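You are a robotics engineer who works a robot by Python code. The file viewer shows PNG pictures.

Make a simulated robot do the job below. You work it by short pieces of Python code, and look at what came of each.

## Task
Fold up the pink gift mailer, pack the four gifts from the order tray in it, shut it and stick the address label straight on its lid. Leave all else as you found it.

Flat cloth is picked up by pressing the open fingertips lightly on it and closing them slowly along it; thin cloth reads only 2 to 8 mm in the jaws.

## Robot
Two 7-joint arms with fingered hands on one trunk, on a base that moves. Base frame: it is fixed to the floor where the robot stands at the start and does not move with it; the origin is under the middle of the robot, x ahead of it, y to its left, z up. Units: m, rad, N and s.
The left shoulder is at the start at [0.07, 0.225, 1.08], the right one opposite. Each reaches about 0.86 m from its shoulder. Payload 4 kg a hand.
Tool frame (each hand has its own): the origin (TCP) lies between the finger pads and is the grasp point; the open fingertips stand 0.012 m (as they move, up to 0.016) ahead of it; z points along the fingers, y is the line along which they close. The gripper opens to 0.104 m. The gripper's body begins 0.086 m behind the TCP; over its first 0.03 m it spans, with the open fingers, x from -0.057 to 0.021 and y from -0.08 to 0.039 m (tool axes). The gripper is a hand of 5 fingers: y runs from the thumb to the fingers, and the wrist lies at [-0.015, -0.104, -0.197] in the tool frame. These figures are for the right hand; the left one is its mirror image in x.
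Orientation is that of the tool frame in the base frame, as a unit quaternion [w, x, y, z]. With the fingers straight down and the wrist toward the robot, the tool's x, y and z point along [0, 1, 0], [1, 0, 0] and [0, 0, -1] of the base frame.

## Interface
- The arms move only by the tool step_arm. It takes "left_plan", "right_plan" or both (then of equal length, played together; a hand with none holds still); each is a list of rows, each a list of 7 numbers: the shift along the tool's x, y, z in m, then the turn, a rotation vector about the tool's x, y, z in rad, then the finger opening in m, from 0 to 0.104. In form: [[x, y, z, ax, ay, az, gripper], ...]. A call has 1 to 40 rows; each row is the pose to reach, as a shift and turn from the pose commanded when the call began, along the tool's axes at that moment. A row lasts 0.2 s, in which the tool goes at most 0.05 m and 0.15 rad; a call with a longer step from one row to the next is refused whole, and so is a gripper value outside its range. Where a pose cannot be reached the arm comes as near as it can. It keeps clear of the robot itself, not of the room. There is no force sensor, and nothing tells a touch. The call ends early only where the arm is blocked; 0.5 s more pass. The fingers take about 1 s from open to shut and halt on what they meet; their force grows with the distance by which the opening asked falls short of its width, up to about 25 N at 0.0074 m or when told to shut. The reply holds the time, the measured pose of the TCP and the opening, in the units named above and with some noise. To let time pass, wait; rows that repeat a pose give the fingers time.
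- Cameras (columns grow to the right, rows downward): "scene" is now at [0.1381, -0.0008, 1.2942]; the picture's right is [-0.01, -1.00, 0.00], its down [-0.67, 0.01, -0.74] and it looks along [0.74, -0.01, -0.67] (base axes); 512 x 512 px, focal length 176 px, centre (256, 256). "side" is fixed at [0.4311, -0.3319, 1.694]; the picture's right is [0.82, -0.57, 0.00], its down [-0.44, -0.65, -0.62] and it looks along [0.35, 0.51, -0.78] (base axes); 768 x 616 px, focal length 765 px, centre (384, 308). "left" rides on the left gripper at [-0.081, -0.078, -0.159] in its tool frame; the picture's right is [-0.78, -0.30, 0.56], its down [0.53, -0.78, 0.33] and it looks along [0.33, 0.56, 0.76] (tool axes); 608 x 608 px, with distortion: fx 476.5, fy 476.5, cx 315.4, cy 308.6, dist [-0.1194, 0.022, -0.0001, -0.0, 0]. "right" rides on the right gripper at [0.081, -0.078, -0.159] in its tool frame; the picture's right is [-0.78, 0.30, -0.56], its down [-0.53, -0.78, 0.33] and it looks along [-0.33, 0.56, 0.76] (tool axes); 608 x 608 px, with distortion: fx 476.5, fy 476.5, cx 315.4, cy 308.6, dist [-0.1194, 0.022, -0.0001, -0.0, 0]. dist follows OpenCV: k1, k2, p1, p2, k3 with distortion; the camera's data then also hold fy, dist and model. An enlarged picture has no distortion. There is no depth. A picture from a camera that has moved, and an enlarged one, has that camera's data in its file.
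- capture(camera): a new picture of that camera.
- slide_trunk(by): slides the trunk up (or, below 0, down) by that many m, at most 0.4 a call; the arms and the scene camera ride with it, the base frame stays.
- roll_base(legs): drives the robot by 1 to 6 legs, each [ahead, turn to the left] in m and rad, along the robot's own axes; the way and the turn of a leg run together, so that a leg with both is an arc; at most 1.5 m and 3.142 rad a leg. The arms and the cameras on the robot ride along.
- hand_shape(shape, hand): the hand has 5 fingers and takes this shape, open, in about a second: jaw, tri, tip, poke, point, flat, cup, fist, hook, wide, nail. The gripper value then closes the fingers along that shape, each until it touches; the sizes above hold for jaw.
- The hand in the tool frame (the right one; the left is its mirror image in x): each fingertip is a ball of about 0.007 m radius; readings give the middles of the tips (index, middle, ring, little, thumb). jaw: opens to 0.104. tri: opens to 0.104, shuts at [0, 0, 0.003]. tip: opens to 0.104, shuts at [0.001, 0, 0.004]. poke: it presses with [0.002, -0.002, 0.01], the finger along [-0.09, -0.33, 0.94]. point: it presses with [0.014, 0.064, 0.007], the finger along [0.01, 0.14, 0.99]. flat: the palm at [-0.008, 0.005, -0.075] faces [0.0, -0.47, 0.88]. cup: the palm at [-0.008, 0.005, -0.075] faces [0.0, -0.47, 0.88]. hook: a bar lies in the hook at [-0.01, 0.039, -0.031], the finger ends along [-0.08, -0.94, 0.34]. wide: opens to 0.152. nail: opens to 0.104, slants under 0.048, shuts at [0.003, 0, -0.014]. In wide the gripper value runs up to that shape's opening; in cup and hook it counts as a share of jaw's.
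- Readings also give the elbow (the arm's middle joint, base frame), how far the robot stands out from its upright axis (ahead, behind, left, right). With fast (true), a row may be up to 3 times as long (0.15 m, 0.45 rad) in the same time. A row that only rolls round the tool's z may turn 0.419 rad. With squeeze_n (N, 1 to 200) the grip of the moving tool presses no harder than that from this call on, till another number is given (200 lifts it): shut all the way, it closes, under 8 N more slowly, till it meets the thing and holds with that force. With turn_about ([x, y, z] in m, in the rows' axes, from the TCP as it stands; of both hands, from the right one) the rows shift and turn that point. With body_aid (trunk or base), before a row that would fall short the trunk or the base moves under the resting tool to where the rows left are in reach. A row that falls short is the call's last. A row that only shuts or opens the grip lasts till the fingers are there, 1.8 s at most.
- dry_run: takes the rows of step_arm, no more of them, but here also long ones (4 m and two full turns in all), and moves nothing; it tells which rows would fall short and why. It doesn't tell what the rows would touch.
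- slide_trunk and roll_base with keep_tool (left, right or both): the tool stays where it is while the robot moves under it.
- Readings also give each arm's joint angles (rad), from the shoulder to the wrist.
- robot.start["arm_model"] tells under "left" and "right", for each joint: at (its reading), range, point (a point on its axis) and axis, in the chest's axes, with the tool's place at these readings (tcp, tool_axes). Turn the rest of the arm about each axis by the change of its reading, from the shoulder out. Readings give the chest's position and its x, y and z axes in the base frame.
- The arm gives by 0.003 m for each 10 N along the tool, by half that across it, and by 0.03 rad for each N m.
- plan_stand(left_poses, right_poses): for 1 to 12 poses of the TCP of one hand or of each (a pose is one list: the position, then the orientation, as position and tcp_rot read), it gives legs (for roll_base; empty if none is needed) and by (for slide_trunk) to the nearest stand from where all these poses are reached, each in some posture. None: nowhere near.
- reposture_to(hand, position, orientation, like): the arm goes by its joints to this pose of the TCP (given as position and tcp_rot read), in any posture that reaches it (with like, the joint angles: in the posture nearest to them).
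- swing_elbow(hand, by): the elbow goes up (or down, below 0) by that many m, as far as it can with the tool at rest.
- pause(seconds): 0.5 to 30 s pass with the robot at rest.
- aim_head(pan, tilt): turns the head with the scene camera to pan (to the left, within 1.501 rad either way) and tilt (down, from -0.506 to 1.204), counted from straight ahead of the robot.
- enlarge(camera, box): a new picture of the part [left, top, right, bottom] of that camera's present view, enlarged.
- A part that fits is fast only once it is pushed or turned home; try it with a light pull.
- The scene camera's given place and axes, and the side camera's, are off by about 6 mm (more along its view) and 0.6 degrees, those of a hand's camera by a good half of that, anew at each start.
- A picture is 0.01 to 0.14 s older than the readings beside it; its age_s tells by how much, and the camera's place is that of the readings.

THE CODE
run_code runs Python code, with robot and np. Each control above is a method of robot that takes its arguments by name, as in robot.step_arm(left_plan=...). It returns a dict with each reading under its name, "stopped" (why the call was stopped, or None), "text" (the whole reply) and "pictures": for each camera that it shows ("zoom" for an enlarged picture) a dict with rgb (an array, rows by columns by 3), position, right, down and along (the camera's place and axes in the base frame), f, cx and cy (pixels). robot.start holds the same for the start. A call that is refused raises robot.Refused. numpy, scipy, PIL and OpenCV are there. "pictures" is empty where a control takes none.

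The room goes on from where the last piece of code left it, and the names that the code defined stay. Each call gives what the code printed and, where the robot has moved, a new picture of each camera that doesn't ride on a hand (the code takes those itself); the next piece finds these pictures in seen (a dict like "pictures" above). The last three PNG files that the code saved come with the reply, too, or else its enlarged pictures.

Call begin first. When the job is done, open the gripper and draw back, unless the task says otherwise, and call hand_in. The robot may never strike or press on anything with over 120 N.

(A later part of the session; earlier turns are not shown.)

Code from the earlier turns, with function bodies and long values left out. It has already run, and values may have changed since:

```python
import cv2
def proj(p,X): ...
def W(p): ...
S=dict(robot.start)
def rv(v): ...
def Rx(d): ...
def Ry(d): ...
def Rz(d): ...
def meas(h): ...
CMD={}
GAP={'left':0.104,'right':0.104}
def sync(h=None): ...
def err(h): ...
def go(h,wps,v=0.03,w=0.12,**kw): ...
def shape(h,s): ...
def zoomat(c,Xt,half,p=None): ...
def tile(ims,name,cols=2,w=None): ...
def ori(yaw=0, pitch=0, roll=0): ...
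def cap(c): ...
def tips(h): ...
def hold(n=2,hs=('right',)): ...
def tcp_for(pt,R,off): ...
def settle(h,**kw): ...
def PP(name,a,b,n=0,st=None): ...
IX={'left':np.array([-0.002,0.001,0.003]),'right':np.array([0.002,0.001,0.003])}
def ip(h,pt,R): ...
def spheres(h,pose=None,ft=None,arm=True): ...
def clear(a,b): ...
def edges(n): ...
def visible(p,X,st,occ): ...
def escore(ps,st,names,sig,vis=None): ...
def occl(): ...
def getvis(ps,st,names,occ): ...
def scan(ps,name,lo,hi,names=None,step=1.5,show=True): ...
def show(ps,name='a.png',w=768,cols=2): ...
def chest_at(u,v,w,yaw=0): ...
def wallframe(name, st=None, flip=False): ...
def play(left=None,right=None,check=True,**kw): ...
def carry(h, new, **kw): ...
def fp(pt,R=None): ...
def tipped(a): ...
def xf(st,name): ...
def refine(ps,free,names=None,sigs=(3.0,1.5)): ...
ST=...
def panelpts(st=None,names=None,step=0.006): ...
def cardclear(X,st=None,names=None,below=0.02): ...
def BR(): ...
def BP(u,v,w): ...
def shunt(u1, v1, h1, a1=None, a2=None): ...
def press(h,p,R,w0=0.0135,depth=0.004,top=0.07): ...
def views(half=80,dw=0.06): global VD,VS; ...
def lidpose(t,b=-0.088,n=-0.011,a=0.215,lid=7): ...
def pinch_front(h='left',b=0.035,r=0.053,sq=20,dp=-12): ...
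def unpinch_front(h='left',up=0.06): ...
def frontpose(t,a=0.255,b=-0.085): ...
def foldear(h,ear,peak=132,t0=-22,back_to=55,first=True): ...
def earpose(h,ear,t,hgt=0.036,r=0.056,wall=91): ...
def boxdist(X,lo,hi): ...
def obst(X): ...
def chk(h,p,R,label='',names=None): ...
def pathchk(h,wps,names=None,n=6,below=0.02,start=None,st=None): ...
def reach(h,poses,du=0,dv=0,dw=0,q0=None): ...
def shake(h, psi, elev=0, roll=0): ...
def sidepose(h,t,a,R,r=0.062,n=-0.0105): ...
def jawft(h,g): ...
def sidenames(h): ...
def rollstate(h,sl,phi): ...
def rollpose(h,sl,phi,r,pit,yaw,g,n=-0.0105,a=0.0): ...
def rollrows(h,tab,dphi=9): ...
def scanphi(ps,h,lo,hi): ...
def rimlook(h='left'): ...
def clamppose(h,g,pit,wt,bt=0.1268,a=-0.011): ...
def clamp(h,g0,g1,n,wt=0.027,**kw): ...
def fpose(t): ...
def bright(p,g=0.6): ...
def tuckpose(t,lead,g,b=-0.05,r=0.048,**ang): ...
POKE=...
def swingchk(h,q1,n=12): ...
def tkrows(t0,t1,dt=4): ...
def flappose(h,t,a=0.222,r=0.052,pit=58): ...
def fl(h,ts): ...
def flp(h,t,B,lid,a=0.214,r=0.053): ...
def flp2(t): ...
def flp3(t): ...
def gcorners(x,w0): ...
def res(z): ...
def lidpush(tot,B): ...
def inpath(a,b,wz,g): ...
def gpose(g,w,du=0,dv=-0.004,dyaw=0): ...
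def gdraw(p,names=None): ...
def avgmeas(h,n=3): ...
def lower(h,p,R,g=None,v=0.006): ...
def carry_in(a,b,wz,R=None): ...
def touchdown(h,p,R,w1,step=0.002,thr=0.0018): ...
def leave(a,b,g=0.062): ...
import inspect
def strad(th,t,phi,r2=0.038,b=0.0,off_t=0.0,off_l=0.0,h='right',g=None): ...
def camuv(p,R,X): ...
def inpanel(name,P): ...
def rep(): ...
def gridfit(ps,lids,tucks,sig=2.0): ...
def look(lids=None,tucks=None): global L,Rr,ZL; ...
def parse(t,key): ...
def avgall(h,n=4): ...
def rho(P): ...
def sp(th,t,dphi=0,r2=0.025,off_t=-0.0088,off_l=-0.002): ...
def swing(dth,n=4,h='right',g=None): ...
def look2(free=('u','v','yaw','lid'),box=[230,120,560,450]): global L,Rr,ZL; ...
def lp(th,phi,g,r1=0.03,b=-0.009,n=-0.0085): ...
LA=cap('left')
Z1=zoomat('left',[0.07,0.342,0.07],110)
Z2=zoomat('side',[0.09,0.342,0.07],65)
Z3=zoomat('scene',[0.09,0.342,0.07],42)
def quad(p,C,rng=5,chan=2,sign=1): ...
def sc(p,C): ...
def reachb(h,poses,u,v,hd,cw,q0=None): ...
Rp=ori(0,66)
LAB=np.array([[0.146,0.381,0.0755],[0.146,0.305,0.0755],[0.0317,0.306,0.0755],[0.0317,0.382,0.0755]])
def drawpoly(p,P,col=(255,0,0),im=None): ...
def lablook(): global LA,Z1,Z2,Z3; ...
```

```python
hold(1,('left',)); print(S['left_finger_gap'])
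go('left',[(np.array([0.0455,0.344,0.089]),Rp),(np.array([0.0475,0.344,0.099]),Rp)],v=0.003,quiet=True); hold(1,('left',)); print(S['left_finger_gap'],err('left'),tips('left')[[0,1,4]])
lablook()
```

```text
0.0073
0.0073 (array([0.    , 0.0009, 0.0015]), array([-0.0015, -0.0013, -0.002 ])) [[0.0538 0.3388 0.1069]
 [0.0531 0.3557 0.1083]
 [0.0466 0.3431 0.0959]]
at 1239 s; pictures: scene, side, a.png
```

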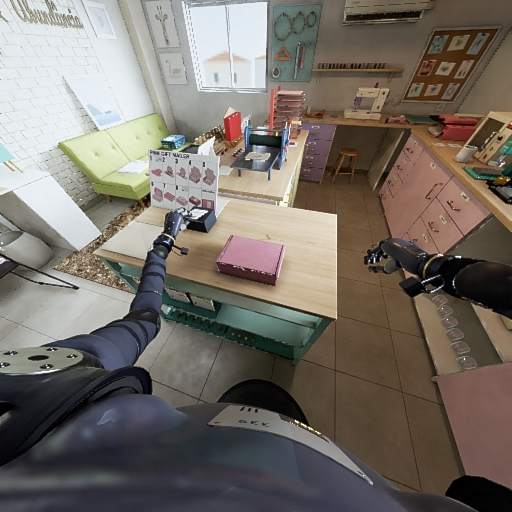

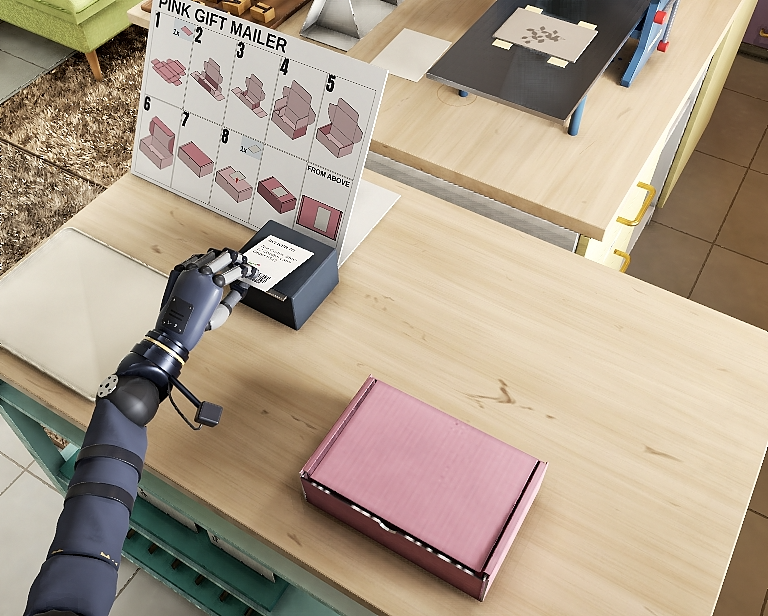

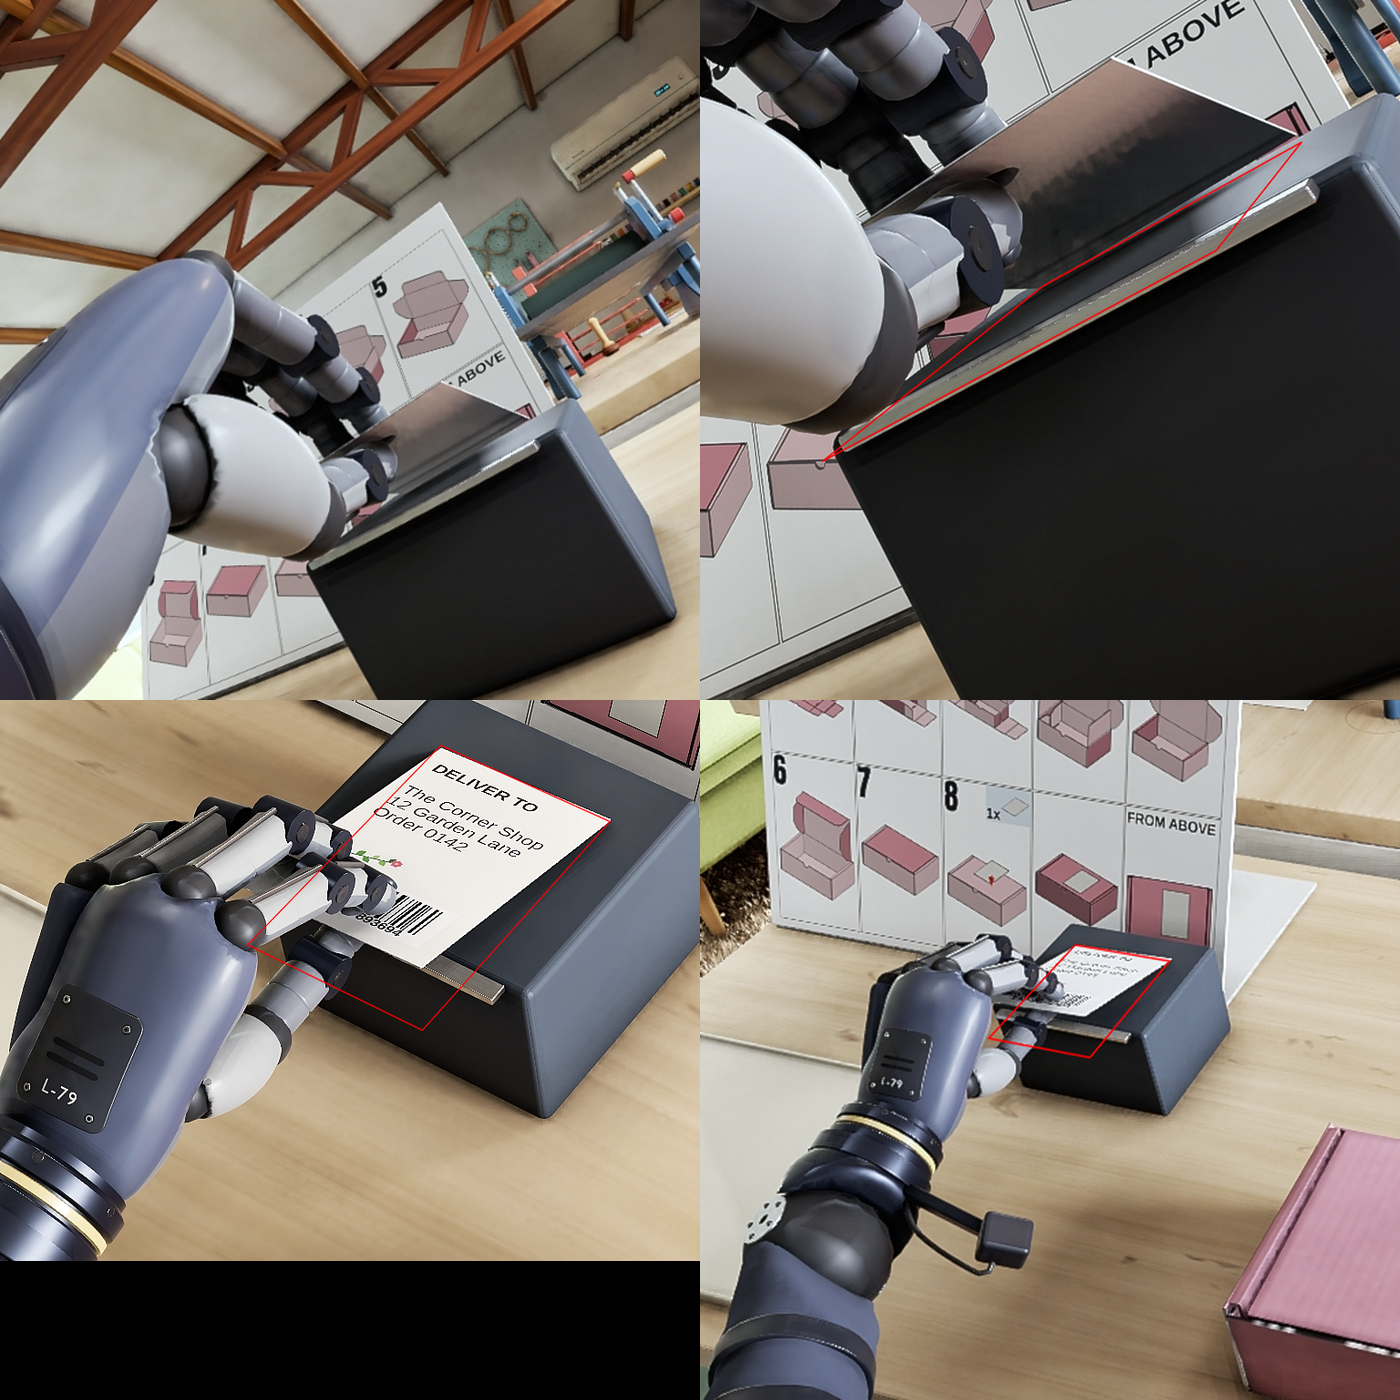

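```python
go('left',[(np.array([0.0505,0.344,0.110]),Rp),(np.array([0.053,0.344,0.120]),Rp),(np.array([0.050,0.344,0.14]),Rp)],v=0.004,quiet=True); hold(1,('left',)); print(S['left_finger_gap'],err('left'),tips('left')[[0,1,4]])
LA=cap('left'); Z1=zoomat('left',[0.07,0.344,0.12],140); Z2=zoomat('side',[0.06,0.344,0.1],90); Z3=zoomat('scene',[0.06,0.344,0.1],50)
tile([LA,Z1,Z2,Z3],'a.png',w=700)
```

```text
0.0062 (array([ 0.0002,  0.0013, -0.0007]), array([-0.0016, -0.0001,  0.0012])) [[0.0561 0.3402 0.1463]
 [0.0545 0.3557 0.1456]
 [0.0497 0.3447 0.1358]]
at 1242 s; pictures: scene, side, a.png
```

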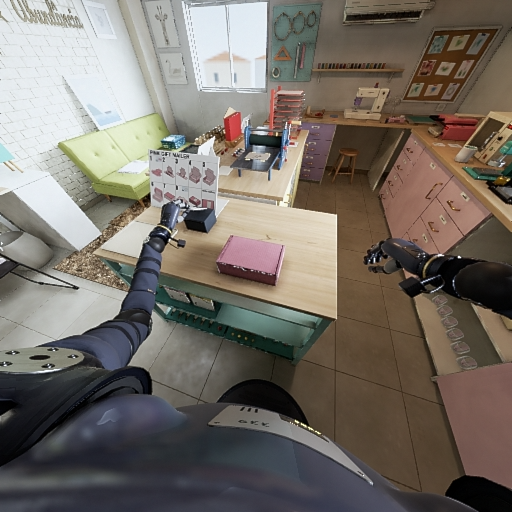

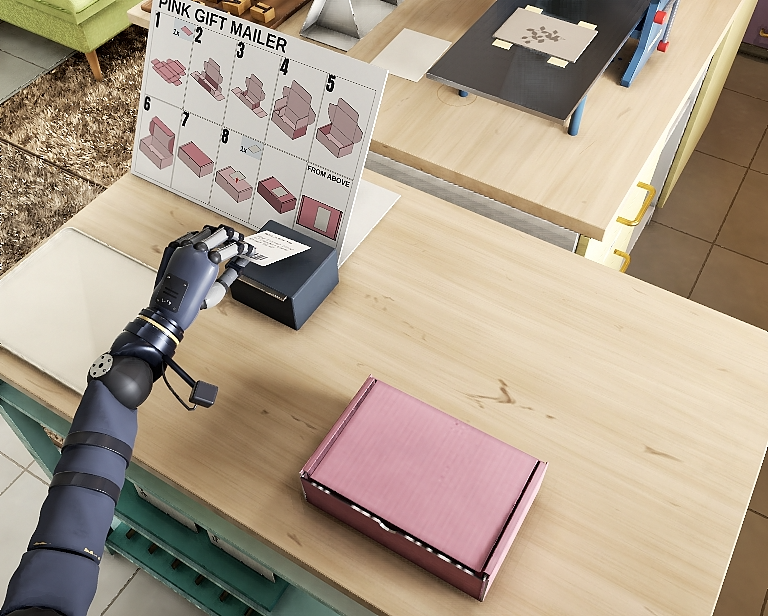

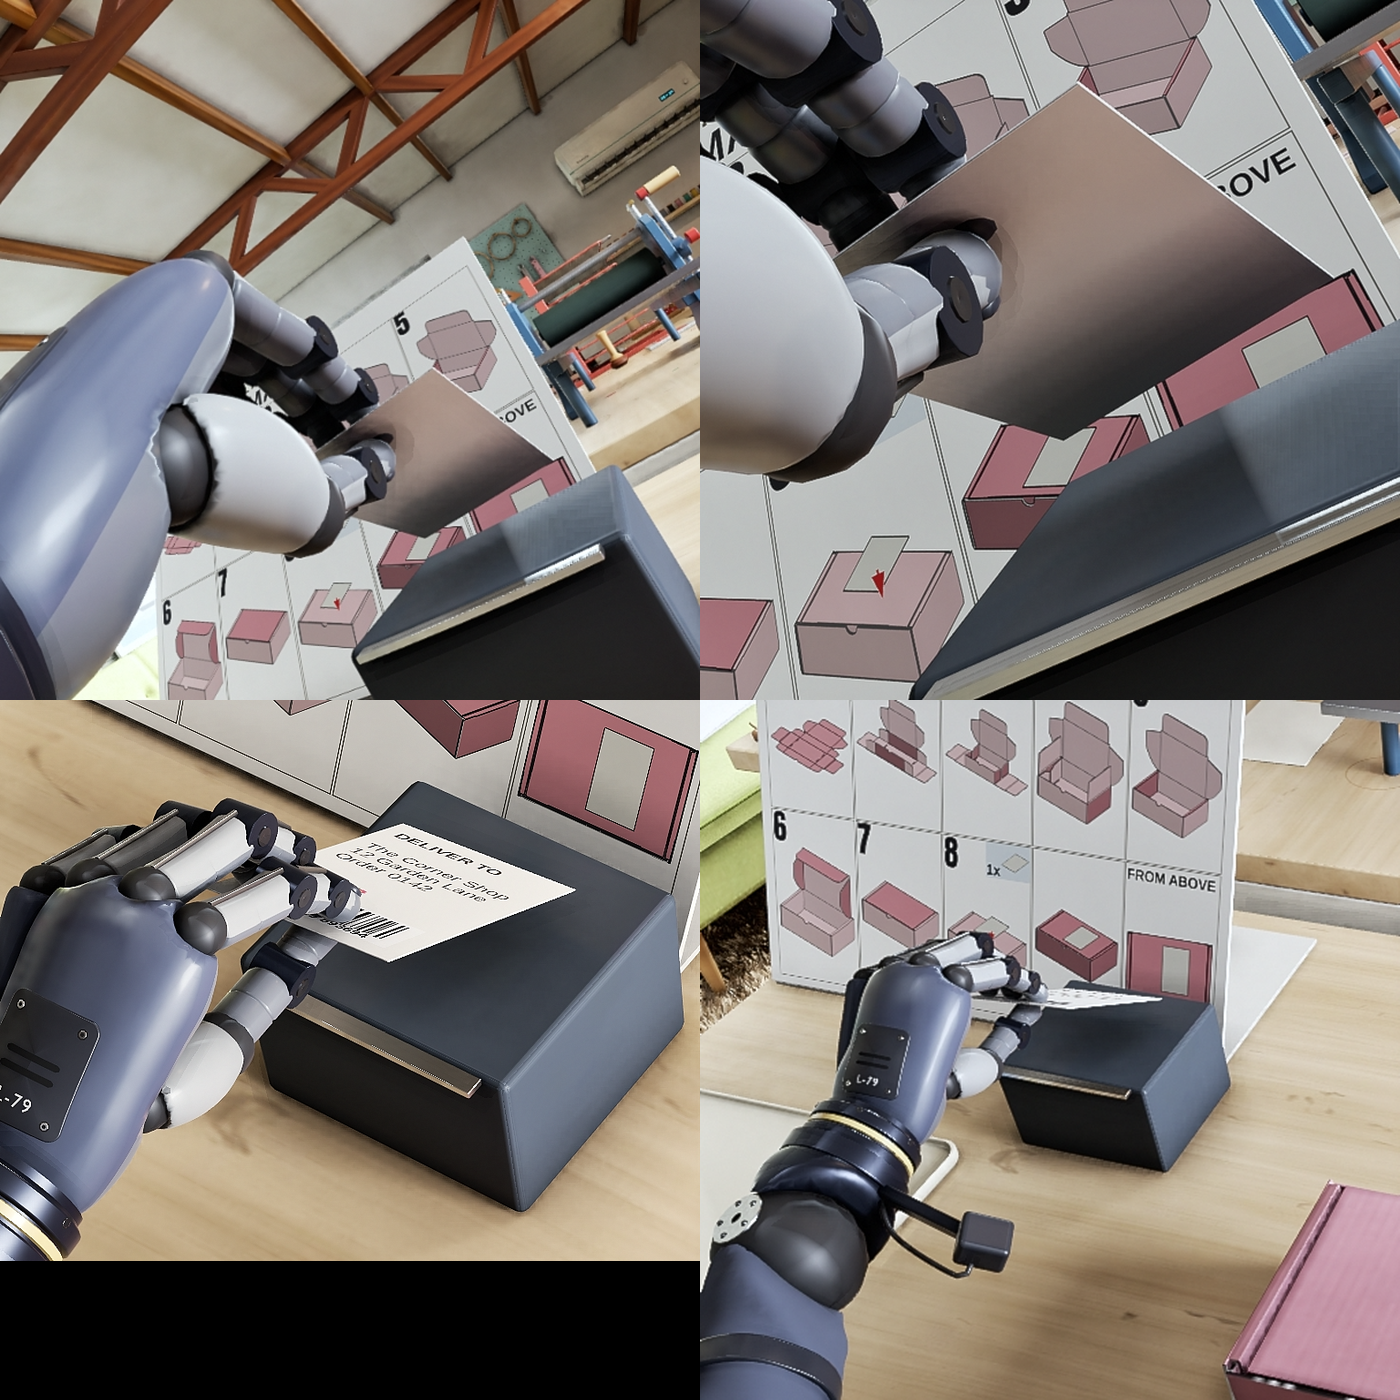

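```python
from scipy.optimize import least_squares
LL,LWd=0.1143,0.0762
LC=np.array([[LL/2,LWd/2,0],[LL/2,-LWd/2,0],[-LL/2,-LWd/2,0],[-LL/2,LWd/2,0]])
def labfit(obs,x0):
    def P(x): return x[:3]+LC@(Rz(x[3])@Ry(x[4])@Rx(x[5])).T
    def f(x):
        Q=P(x); return np.concatenate([wt*(proj(p,W(Q[[i]]))[0]-np.array(uv))/p['f']*np.linalg.norm(W(Q[i])-p['position'])*1000 for p,i,uv,wt in obs])
    r=least_squares(f,x0,x_scale=[.001]*3+[.5]*3); print('label',r.x,'res mm',r.fun.round(1)); return r.x,P(r.x)
obs=[(Z1,0,sc(Z1,(363,440)),1),(Z1,1,sc(Z1,(633,277)),1),(Z1,2,sc(Z1,(381,84)),1),(Z2,0,sc(Z2,(373,124)),1),(Z2,1,sc(Z2,(576,189)),1),(Z2,2,sc(Z2,(390,262)),1),(Z3,1,sc(Z3,(463,297)),.5),(Z3,2,sc(Z3,(352,310)),.5)]
x,Pl=labfit(obs,np.array([0.09,0.344,0.12,0,27,0]))
p,R=meas('left'); print(Pl,(Pl-p)@R)
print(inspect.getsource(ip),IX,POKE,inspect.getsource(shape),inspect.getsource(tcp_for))
```

```text
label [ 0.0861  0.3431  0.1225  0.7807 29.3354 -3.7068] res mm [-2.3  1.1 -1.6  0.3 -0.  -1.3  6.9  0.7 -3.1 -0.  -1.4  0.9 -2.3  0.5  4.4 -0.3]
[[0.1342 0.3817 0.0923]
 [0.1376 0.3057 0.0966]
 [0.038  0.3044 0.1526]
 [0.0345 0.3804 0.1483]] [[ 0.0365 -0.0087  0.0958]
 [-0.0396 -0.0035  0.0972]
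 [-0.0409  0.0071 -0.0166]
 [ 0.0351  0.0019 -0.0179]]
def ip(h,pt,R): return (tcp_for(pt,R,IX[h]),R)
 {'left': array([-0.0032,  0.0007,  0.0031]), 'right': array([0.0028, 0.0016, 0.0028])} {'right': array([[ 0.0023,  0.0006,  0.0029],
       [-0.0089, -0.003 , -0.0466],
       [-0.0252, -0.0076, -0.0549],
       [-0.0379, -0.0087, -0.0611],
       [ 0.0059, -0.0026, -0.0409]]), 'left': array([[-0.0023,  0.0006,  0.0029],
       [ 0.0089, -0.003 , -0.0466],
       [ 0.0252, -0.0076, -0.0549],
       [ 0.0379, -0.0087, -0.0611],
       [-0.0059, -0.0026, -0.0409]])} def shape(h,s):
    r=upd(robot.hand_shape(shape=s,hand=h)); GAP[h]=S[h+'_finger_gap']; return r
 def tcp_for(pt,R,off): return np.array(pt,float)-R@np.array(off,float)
at 1242 s; pictures: none, as the robot has not moved
```

```python
obs[3]=(Z2,0,sc(Z2,(402,124)),1)
x,Pl=labfit(obs,x); p,R=meas('left'); LH=(Pl-p)@R; print(LH)
Rq=BR()@ori(0,66)
LW=[(np.array([0.02,0.335,0.17]),Rp),(np.array([-0.08,0.2,0.18]),Rp),(BP(-0.045,-0.02,0.17),Rq)]
pathchk('left',LW); print(reach('left',LW))
go('left',LW,v=0.015,quiet=True); hold(2,('left',)); print(err('left'),S['left_finger_gap'],S['left_joint angles'])
LA=cap('left'); Z1=zoomat('left',BP(0,-0.02,0.12),170); Z2=zoomat('side',BP(0,0,0.1),170); Z3=zoomat('scene',BP(0,0,0.1),60)
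p,R=meas('left'); Pl=p+LH@R.T
tile([LA,drawpoly(Z1,Pl),drawpoly(Z2,Pl),drawpoly(Z3,Pl)],'a.png',w=700)
```

```text
label [ 0.0887  0.343   0.1215 -0.9941 29.1186 -4.1178] res mm [ 0.7  0.   0.4 -0.4 -0.4  0.2 -0.2 -0.3 -0.7 -0.2 -1.6 -0.1 -1.   0.4  4.2 -0.5]
[[ 0.0349 -0.0081  0.0997]
 [-0.0412 -0.0033  0.099 ]
 [-0.0394  0.0069 -0.0149]
 [ 0.0366  0.0021 -0.0141]]
left seg 0 {}
left seg 1 {}
left seg 2 {}
[(0.0, 0.61, 5), (0.0, 0.55, 4), (0.0, 0.36, 4)]
(array([-0.0009,  0.0002, -0.001 ]), array([-0.0009,  0.0018, -0.0062])) 0.0069 [-0.133, 0.243, -0.38, 2.15, 1.995, 0.431, -1.936]
at 1249 s; pictures: scene, side, a.png
```

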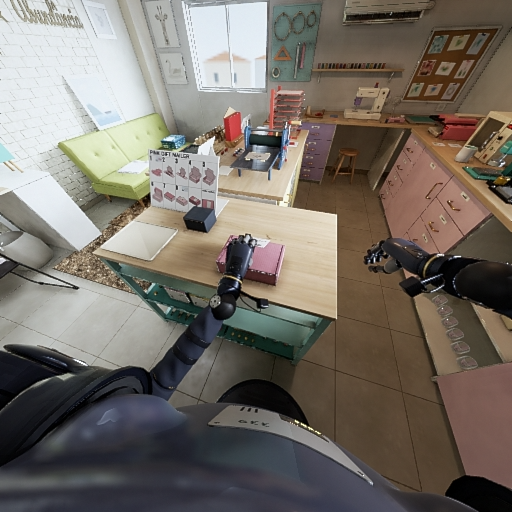

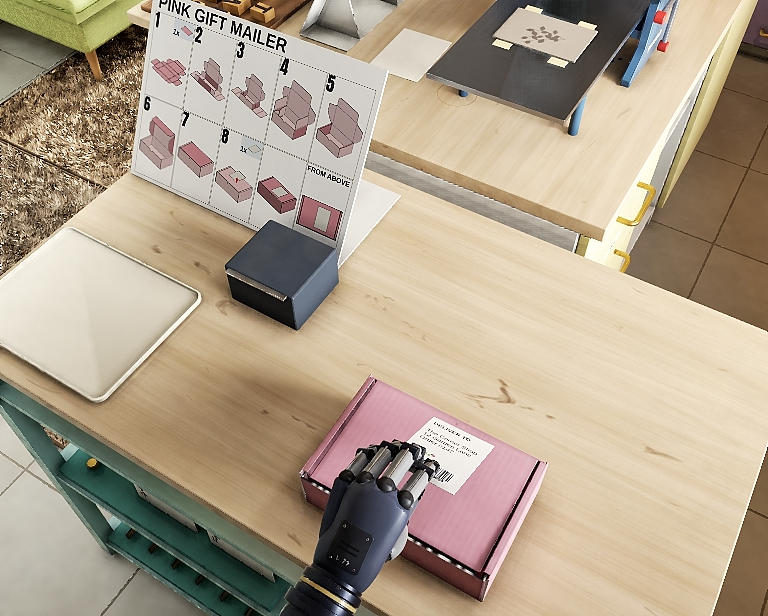

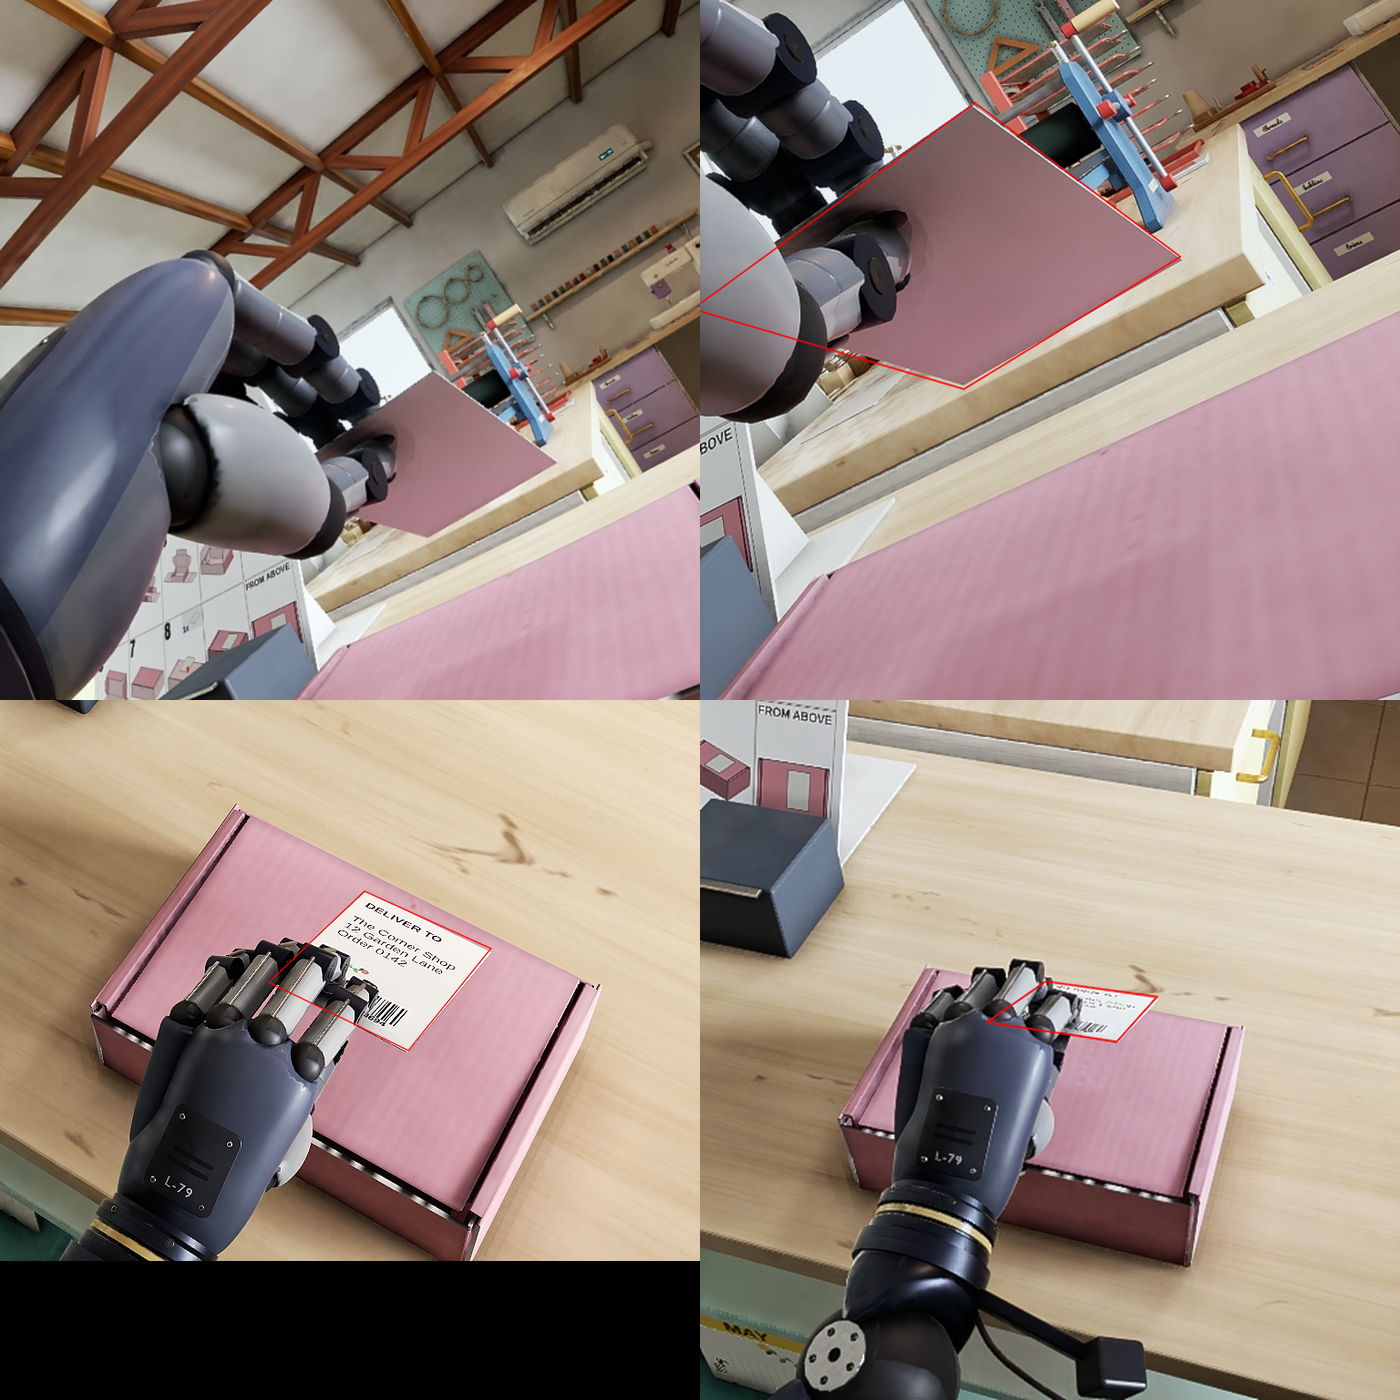

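```python
def labpose(tilt,a=0.057,b=-0.02,dw=0.0,yaw=0.0):
    # hand pose that puts the label's far edge level at (a,b), dw above the lid
    ex=(LH[0]+LH[1]-LH[2]-LH[3]); ex/=np.linalg.norm(ex); ey=(LH[0]+LH[3]-LH[1]-LH[2]); ey-=ex*(ey@ex); ey/=np.linalg.norm(ey); A=np.c_[ex,ey,np.cross(ex,ey)]
    R=BR()@Rz(yaw)@Ry(tilt)@A.T; E=PP('lid',0.152+0.076-a,b,-0.003)+[0,0,dw]
    return E-R@(LH[0]+LH[1])/2,R
ST['lid']=92.9
P=labpose(25,dw=0.008); print(P[0],reach('left',[P,labpose(25)]),cardclear(spheres('left',labpose(25)),below=0.03))
shape('right','poke'); sync('right'); print(GAP['right'],np.array(S['right_fingertips']))
Rr_=BR()@ori(65,25)
pinpt=PP('lid',0.152+0.076-0.048,-0.02,-0.003)+[0,0,0.0042+0.0077]
RW=[(np.array([-0.08,-0.25,0.19]),ori(50,25)),ip('right',pinpt+[0,-0.06,0.06],Rr_)]
print(reach('right',RW+[ip('right',pinpt,Rr_)])); pathchk('right',RW)
print(clear(spheres('right',ip('right',pinpt,Rr_)),spheres('left',labpose(25))))
```

```text
[-0.1035 -0.0104  0.1288] [(0.0, 0.54, 4), (0.0, 0.57, 4)] {'F': (0.019, 70), 'lid': (0.021, 72), 'tuck': (0.024, 71)}
0.0003 [[ 0.0023  0.0062  0.0048]
 [-0.0092 -0.0027 -0.0449]
 [-0.0245 -0.0069 -0.0485]
 [-0.0383 -0.0083 -0.0572]
 [ 0.0123  0.0009 -0.0371]]
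[(0.0, 0.53, 4), (0.0, 0.11, 3), (0.0, 0.22, 3)]
right seg 0 {}
right seg 1 {}
0.044627332176313414
at 1251 s; pictures: scene, side
```

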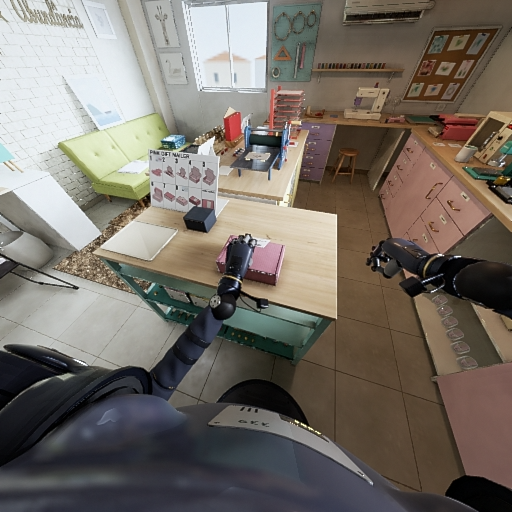

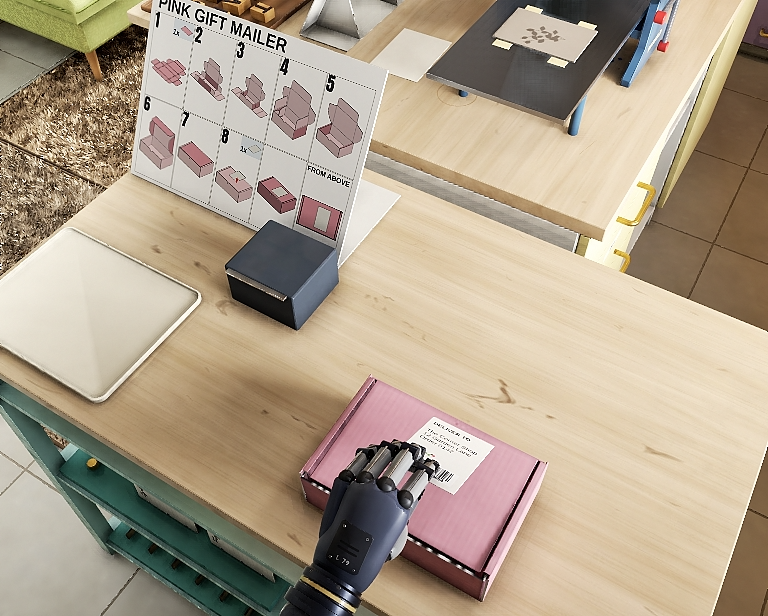

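```python
go('left',[labpose(25,dw=0.010)],v=0.008,w=0.04,quiet=True)
Rr_=BR()@ori(58,25)
RW=[(np.array([-0.08,-0.25,0.19]),ori(45,25)),ip('right',pinpt+[0,-0.075,0.05],Rr_)]
go('right',RW,v=0.025,quiet=True); hold(2,('left','right')); print(err('left'),err('right'),np.array(S['right_fingertips'])[0],S['right_joint angles'])
def labviews():
    global LA,Z1,Z2,Z3,Z4,Pl
    LA=cap('left'); Z1=zoomat('left',BP(0.02,-0.02,0.09),150); Z2=zoomat('side',BP(0,0,0.08),160); Z3=zoomat('scene',BP(0,0,0.08),58); Z4=cap('right')
    p,R=meas('left'); Pl=p+LH@R.T
def target(): return np.array([PP('lid',0.152+0.076-a,b,-0.003) for a,b in ((0.057,0.018),(0.057,-0.058),(-0.057,-0.058),(-0.057,0.018))])
def lidpoly(): return np.array([PP('lid',a,b,-0.003) for a,b in ((0.152,0.107),(0.152,-0.107),(0.3,-0.107),(0.3,0.107))])
def labshow(held=True):
    ims=[]
    for z in (Z1,Z4,Z2,Z3):
        im=drawpoly(z,target(),(0,200,0)); im=drawpoly(z,lidpoly(),(0,90,255),im)
        ims.append(drawpoly(z,Pl,(255,0,0),im) if held else im)
    tile(ims,'a.png',w=768)
labviews(); labshow()
```

```text
(array([-0.0009, -0.0005, -0.0013]), array([ 0.0008, -0.0015, -0.0057])) (array([0.0007, 0.0014, 0.003 ]), array([-0.0045,  0.0006,  0.0001])) [ 0.0019 -0.0009  0.003 ] [1.614, 0.426, -1.951, 1.511, 1.068, -0.161, 0.607]
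at 1256 s; pictures: scene, side, a.png
```

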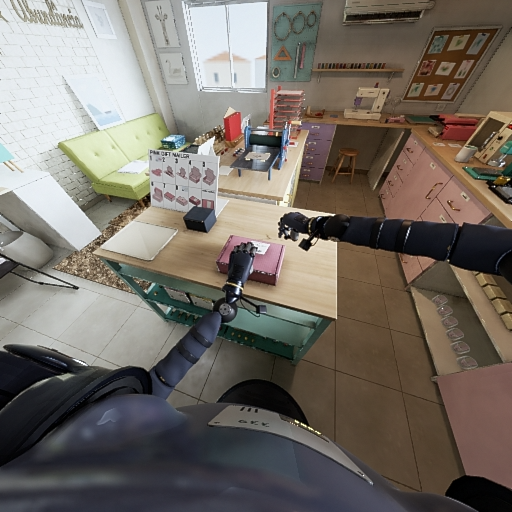

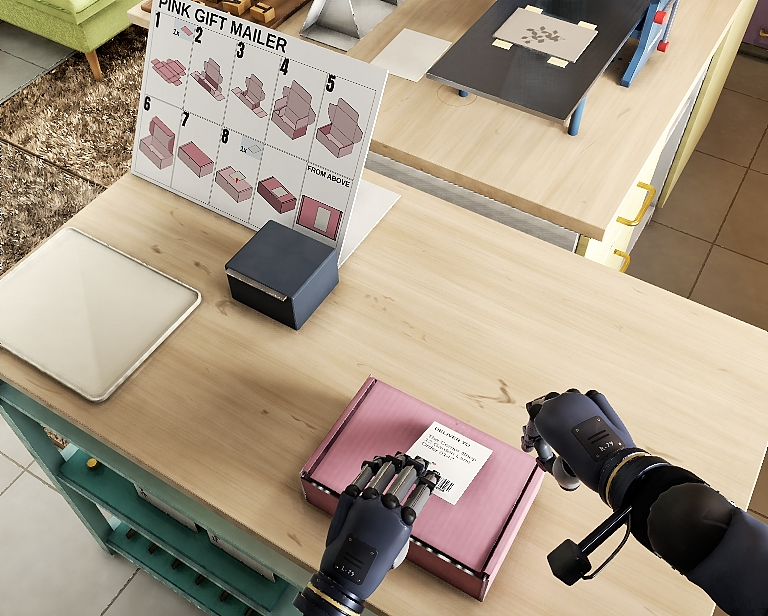

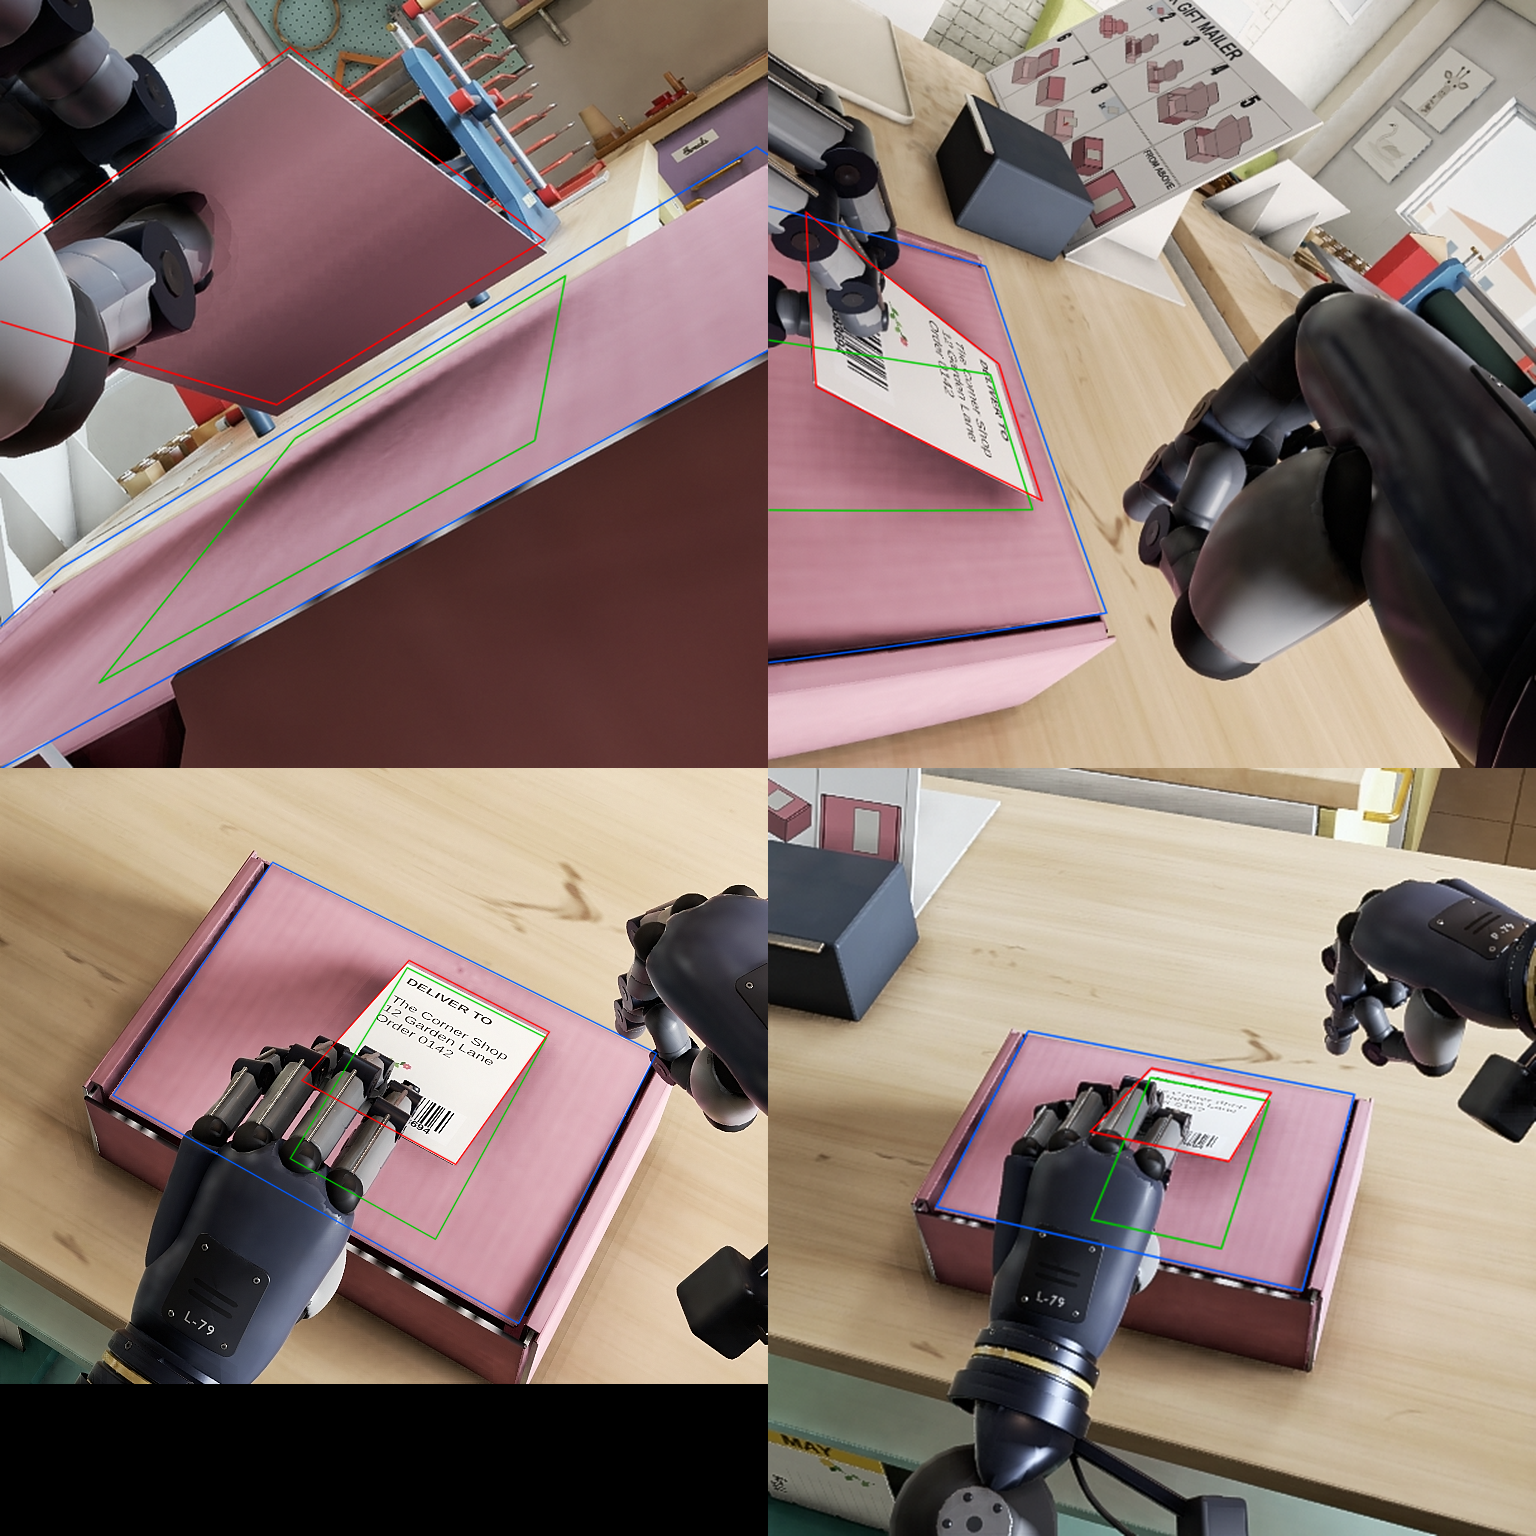

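```python
go('left',[labpose(25,a=0.0565,dw=0.003)],v=0.003,quiet=True); go('left',[labpose(25,a=0.0565,dw=-0.002)],v=0.002,quiet=True); hold(2,('left',)); print(err('left'))
labviews(); labshow()
```

```text
(array([-0.0017,  0.0013, -0.0008]), array([ 0.0014, -0.0024, -0.0066]))
at 1258 s; pictures: scene, side, a.png
```

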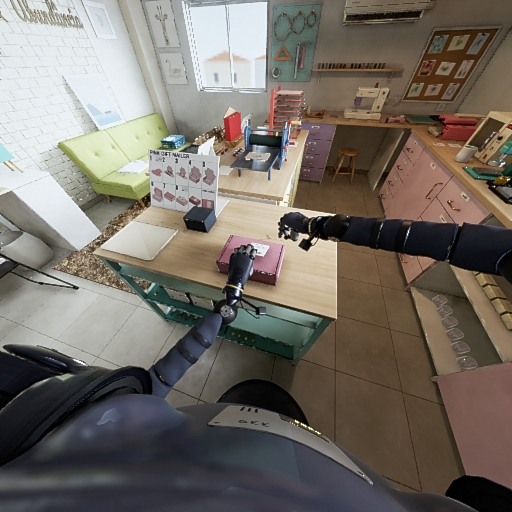

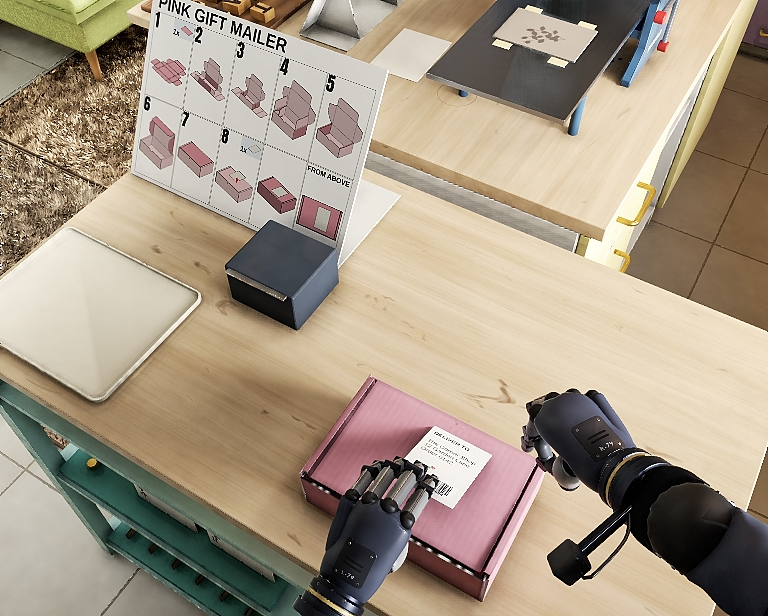

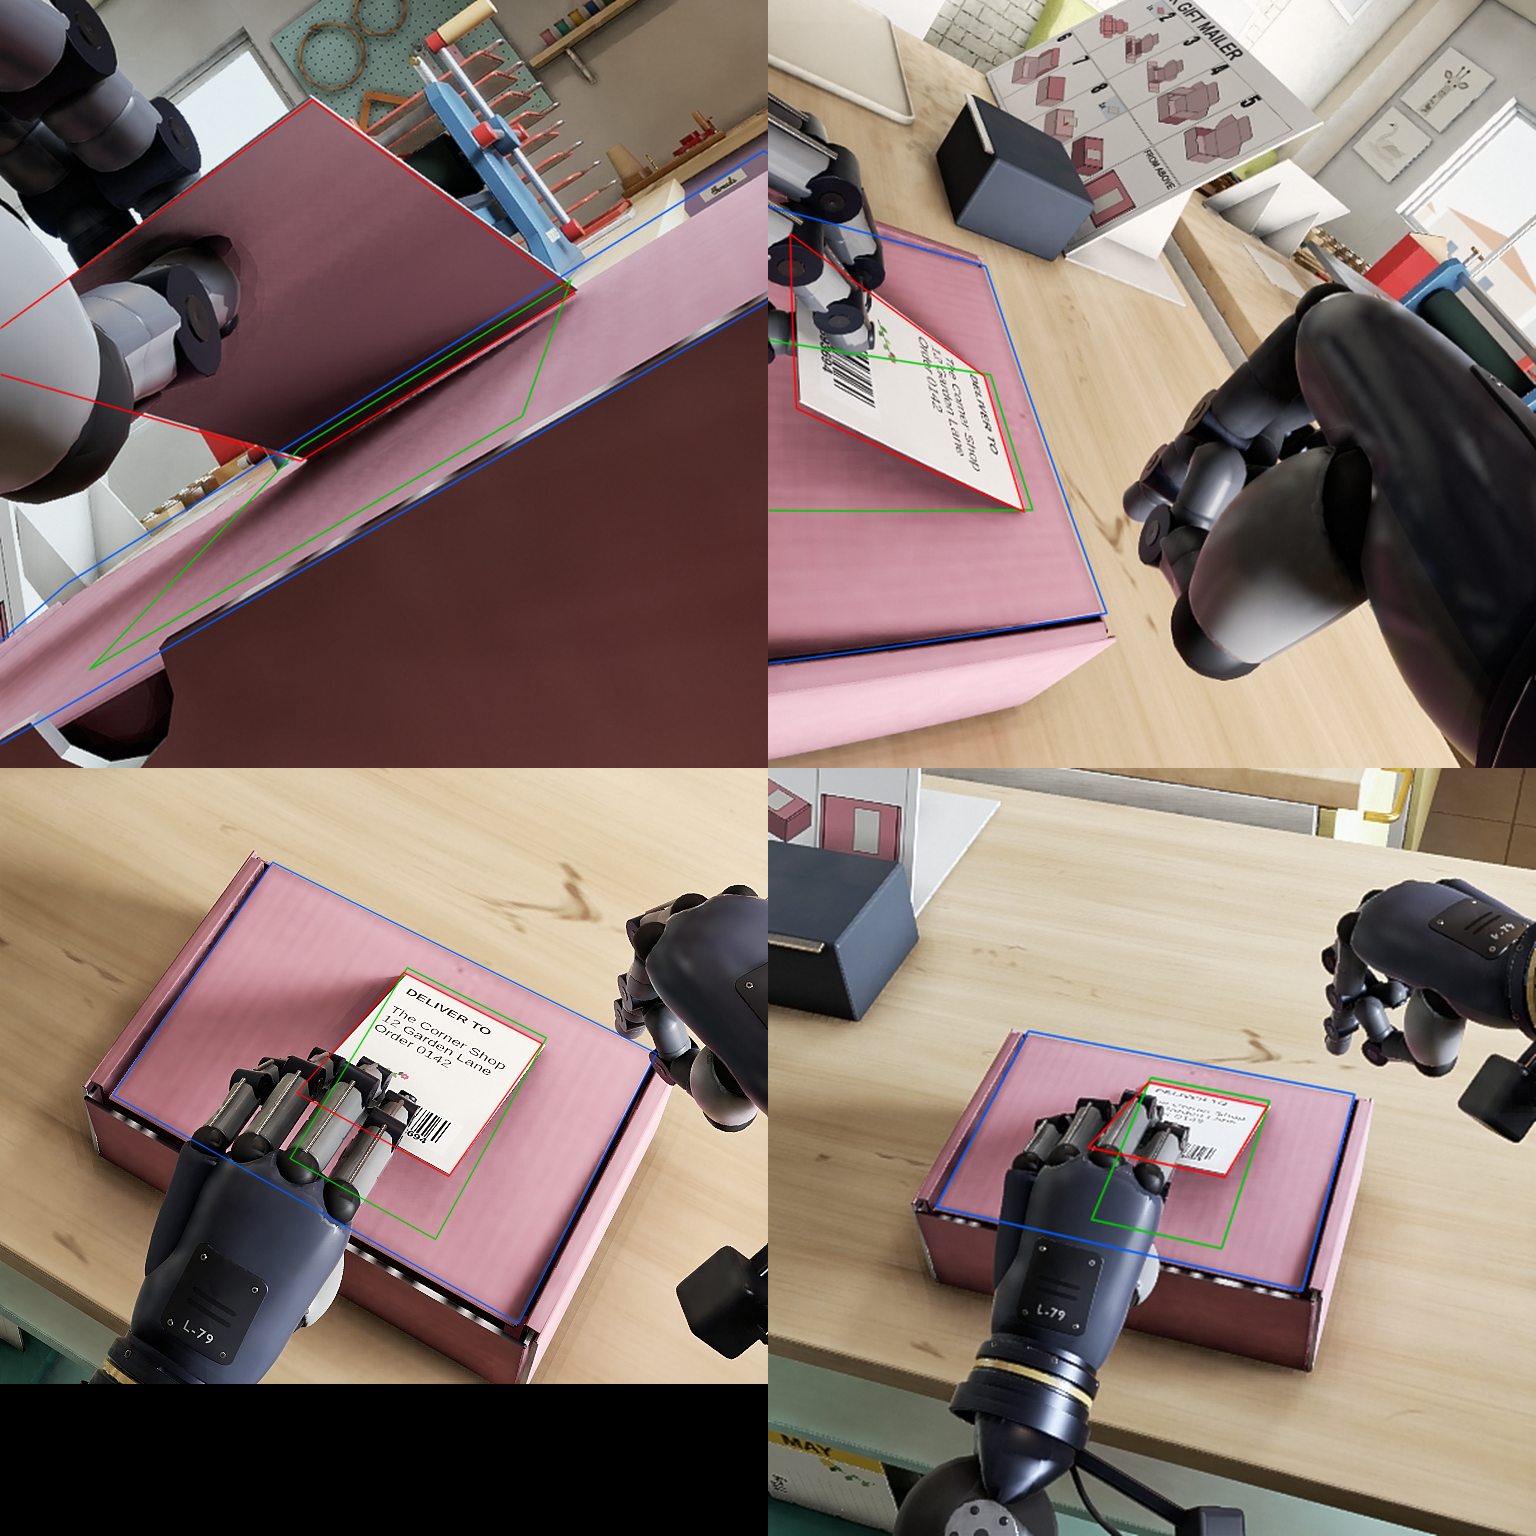

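```python
p,R=CMD['left']; go('left',[(p+BR()@np.array([-0.0033,0,-0.011]),R)],v=0.002,quiet=True); hold(1,('left',)); print(err('left')[0],cardclear(spheres('left'),below=0.03))
pinpt=BP(0.0475,-0.02,0.0)*[1,1,0]+[0,0,0.0785+0.003+0.0075]
print(pinpt, clear(spheres('right',ip('right',pinpt,Rr_)),spheres('left')))
go('right',[ip('right',pinpt+[0,0,0.03],Rr_),ip('right',pinpt+[0,0,0.010],Rr_)],v=0.012,quiet=True); settle('right',quiet=True); e,t=avgall('right',3); print(e,t[0],pinpt)
labviews(); labshow(False)
```

```text
[-0.0004  0.0007  0.0003] {'F': (0.007, 71), 'lid': (0.009, 72), 'tuck': (0.012, 71)}
[-0.0214 -0.0123  0.089 ] 0.04781926344719664
[ 0.0003  0.001  -0.0004] [-0.0215 -0.0136  0.0974] [-0.0214 -0.0123  0.089 ]
at 1265 s; pictures: scene, side, a.png
```

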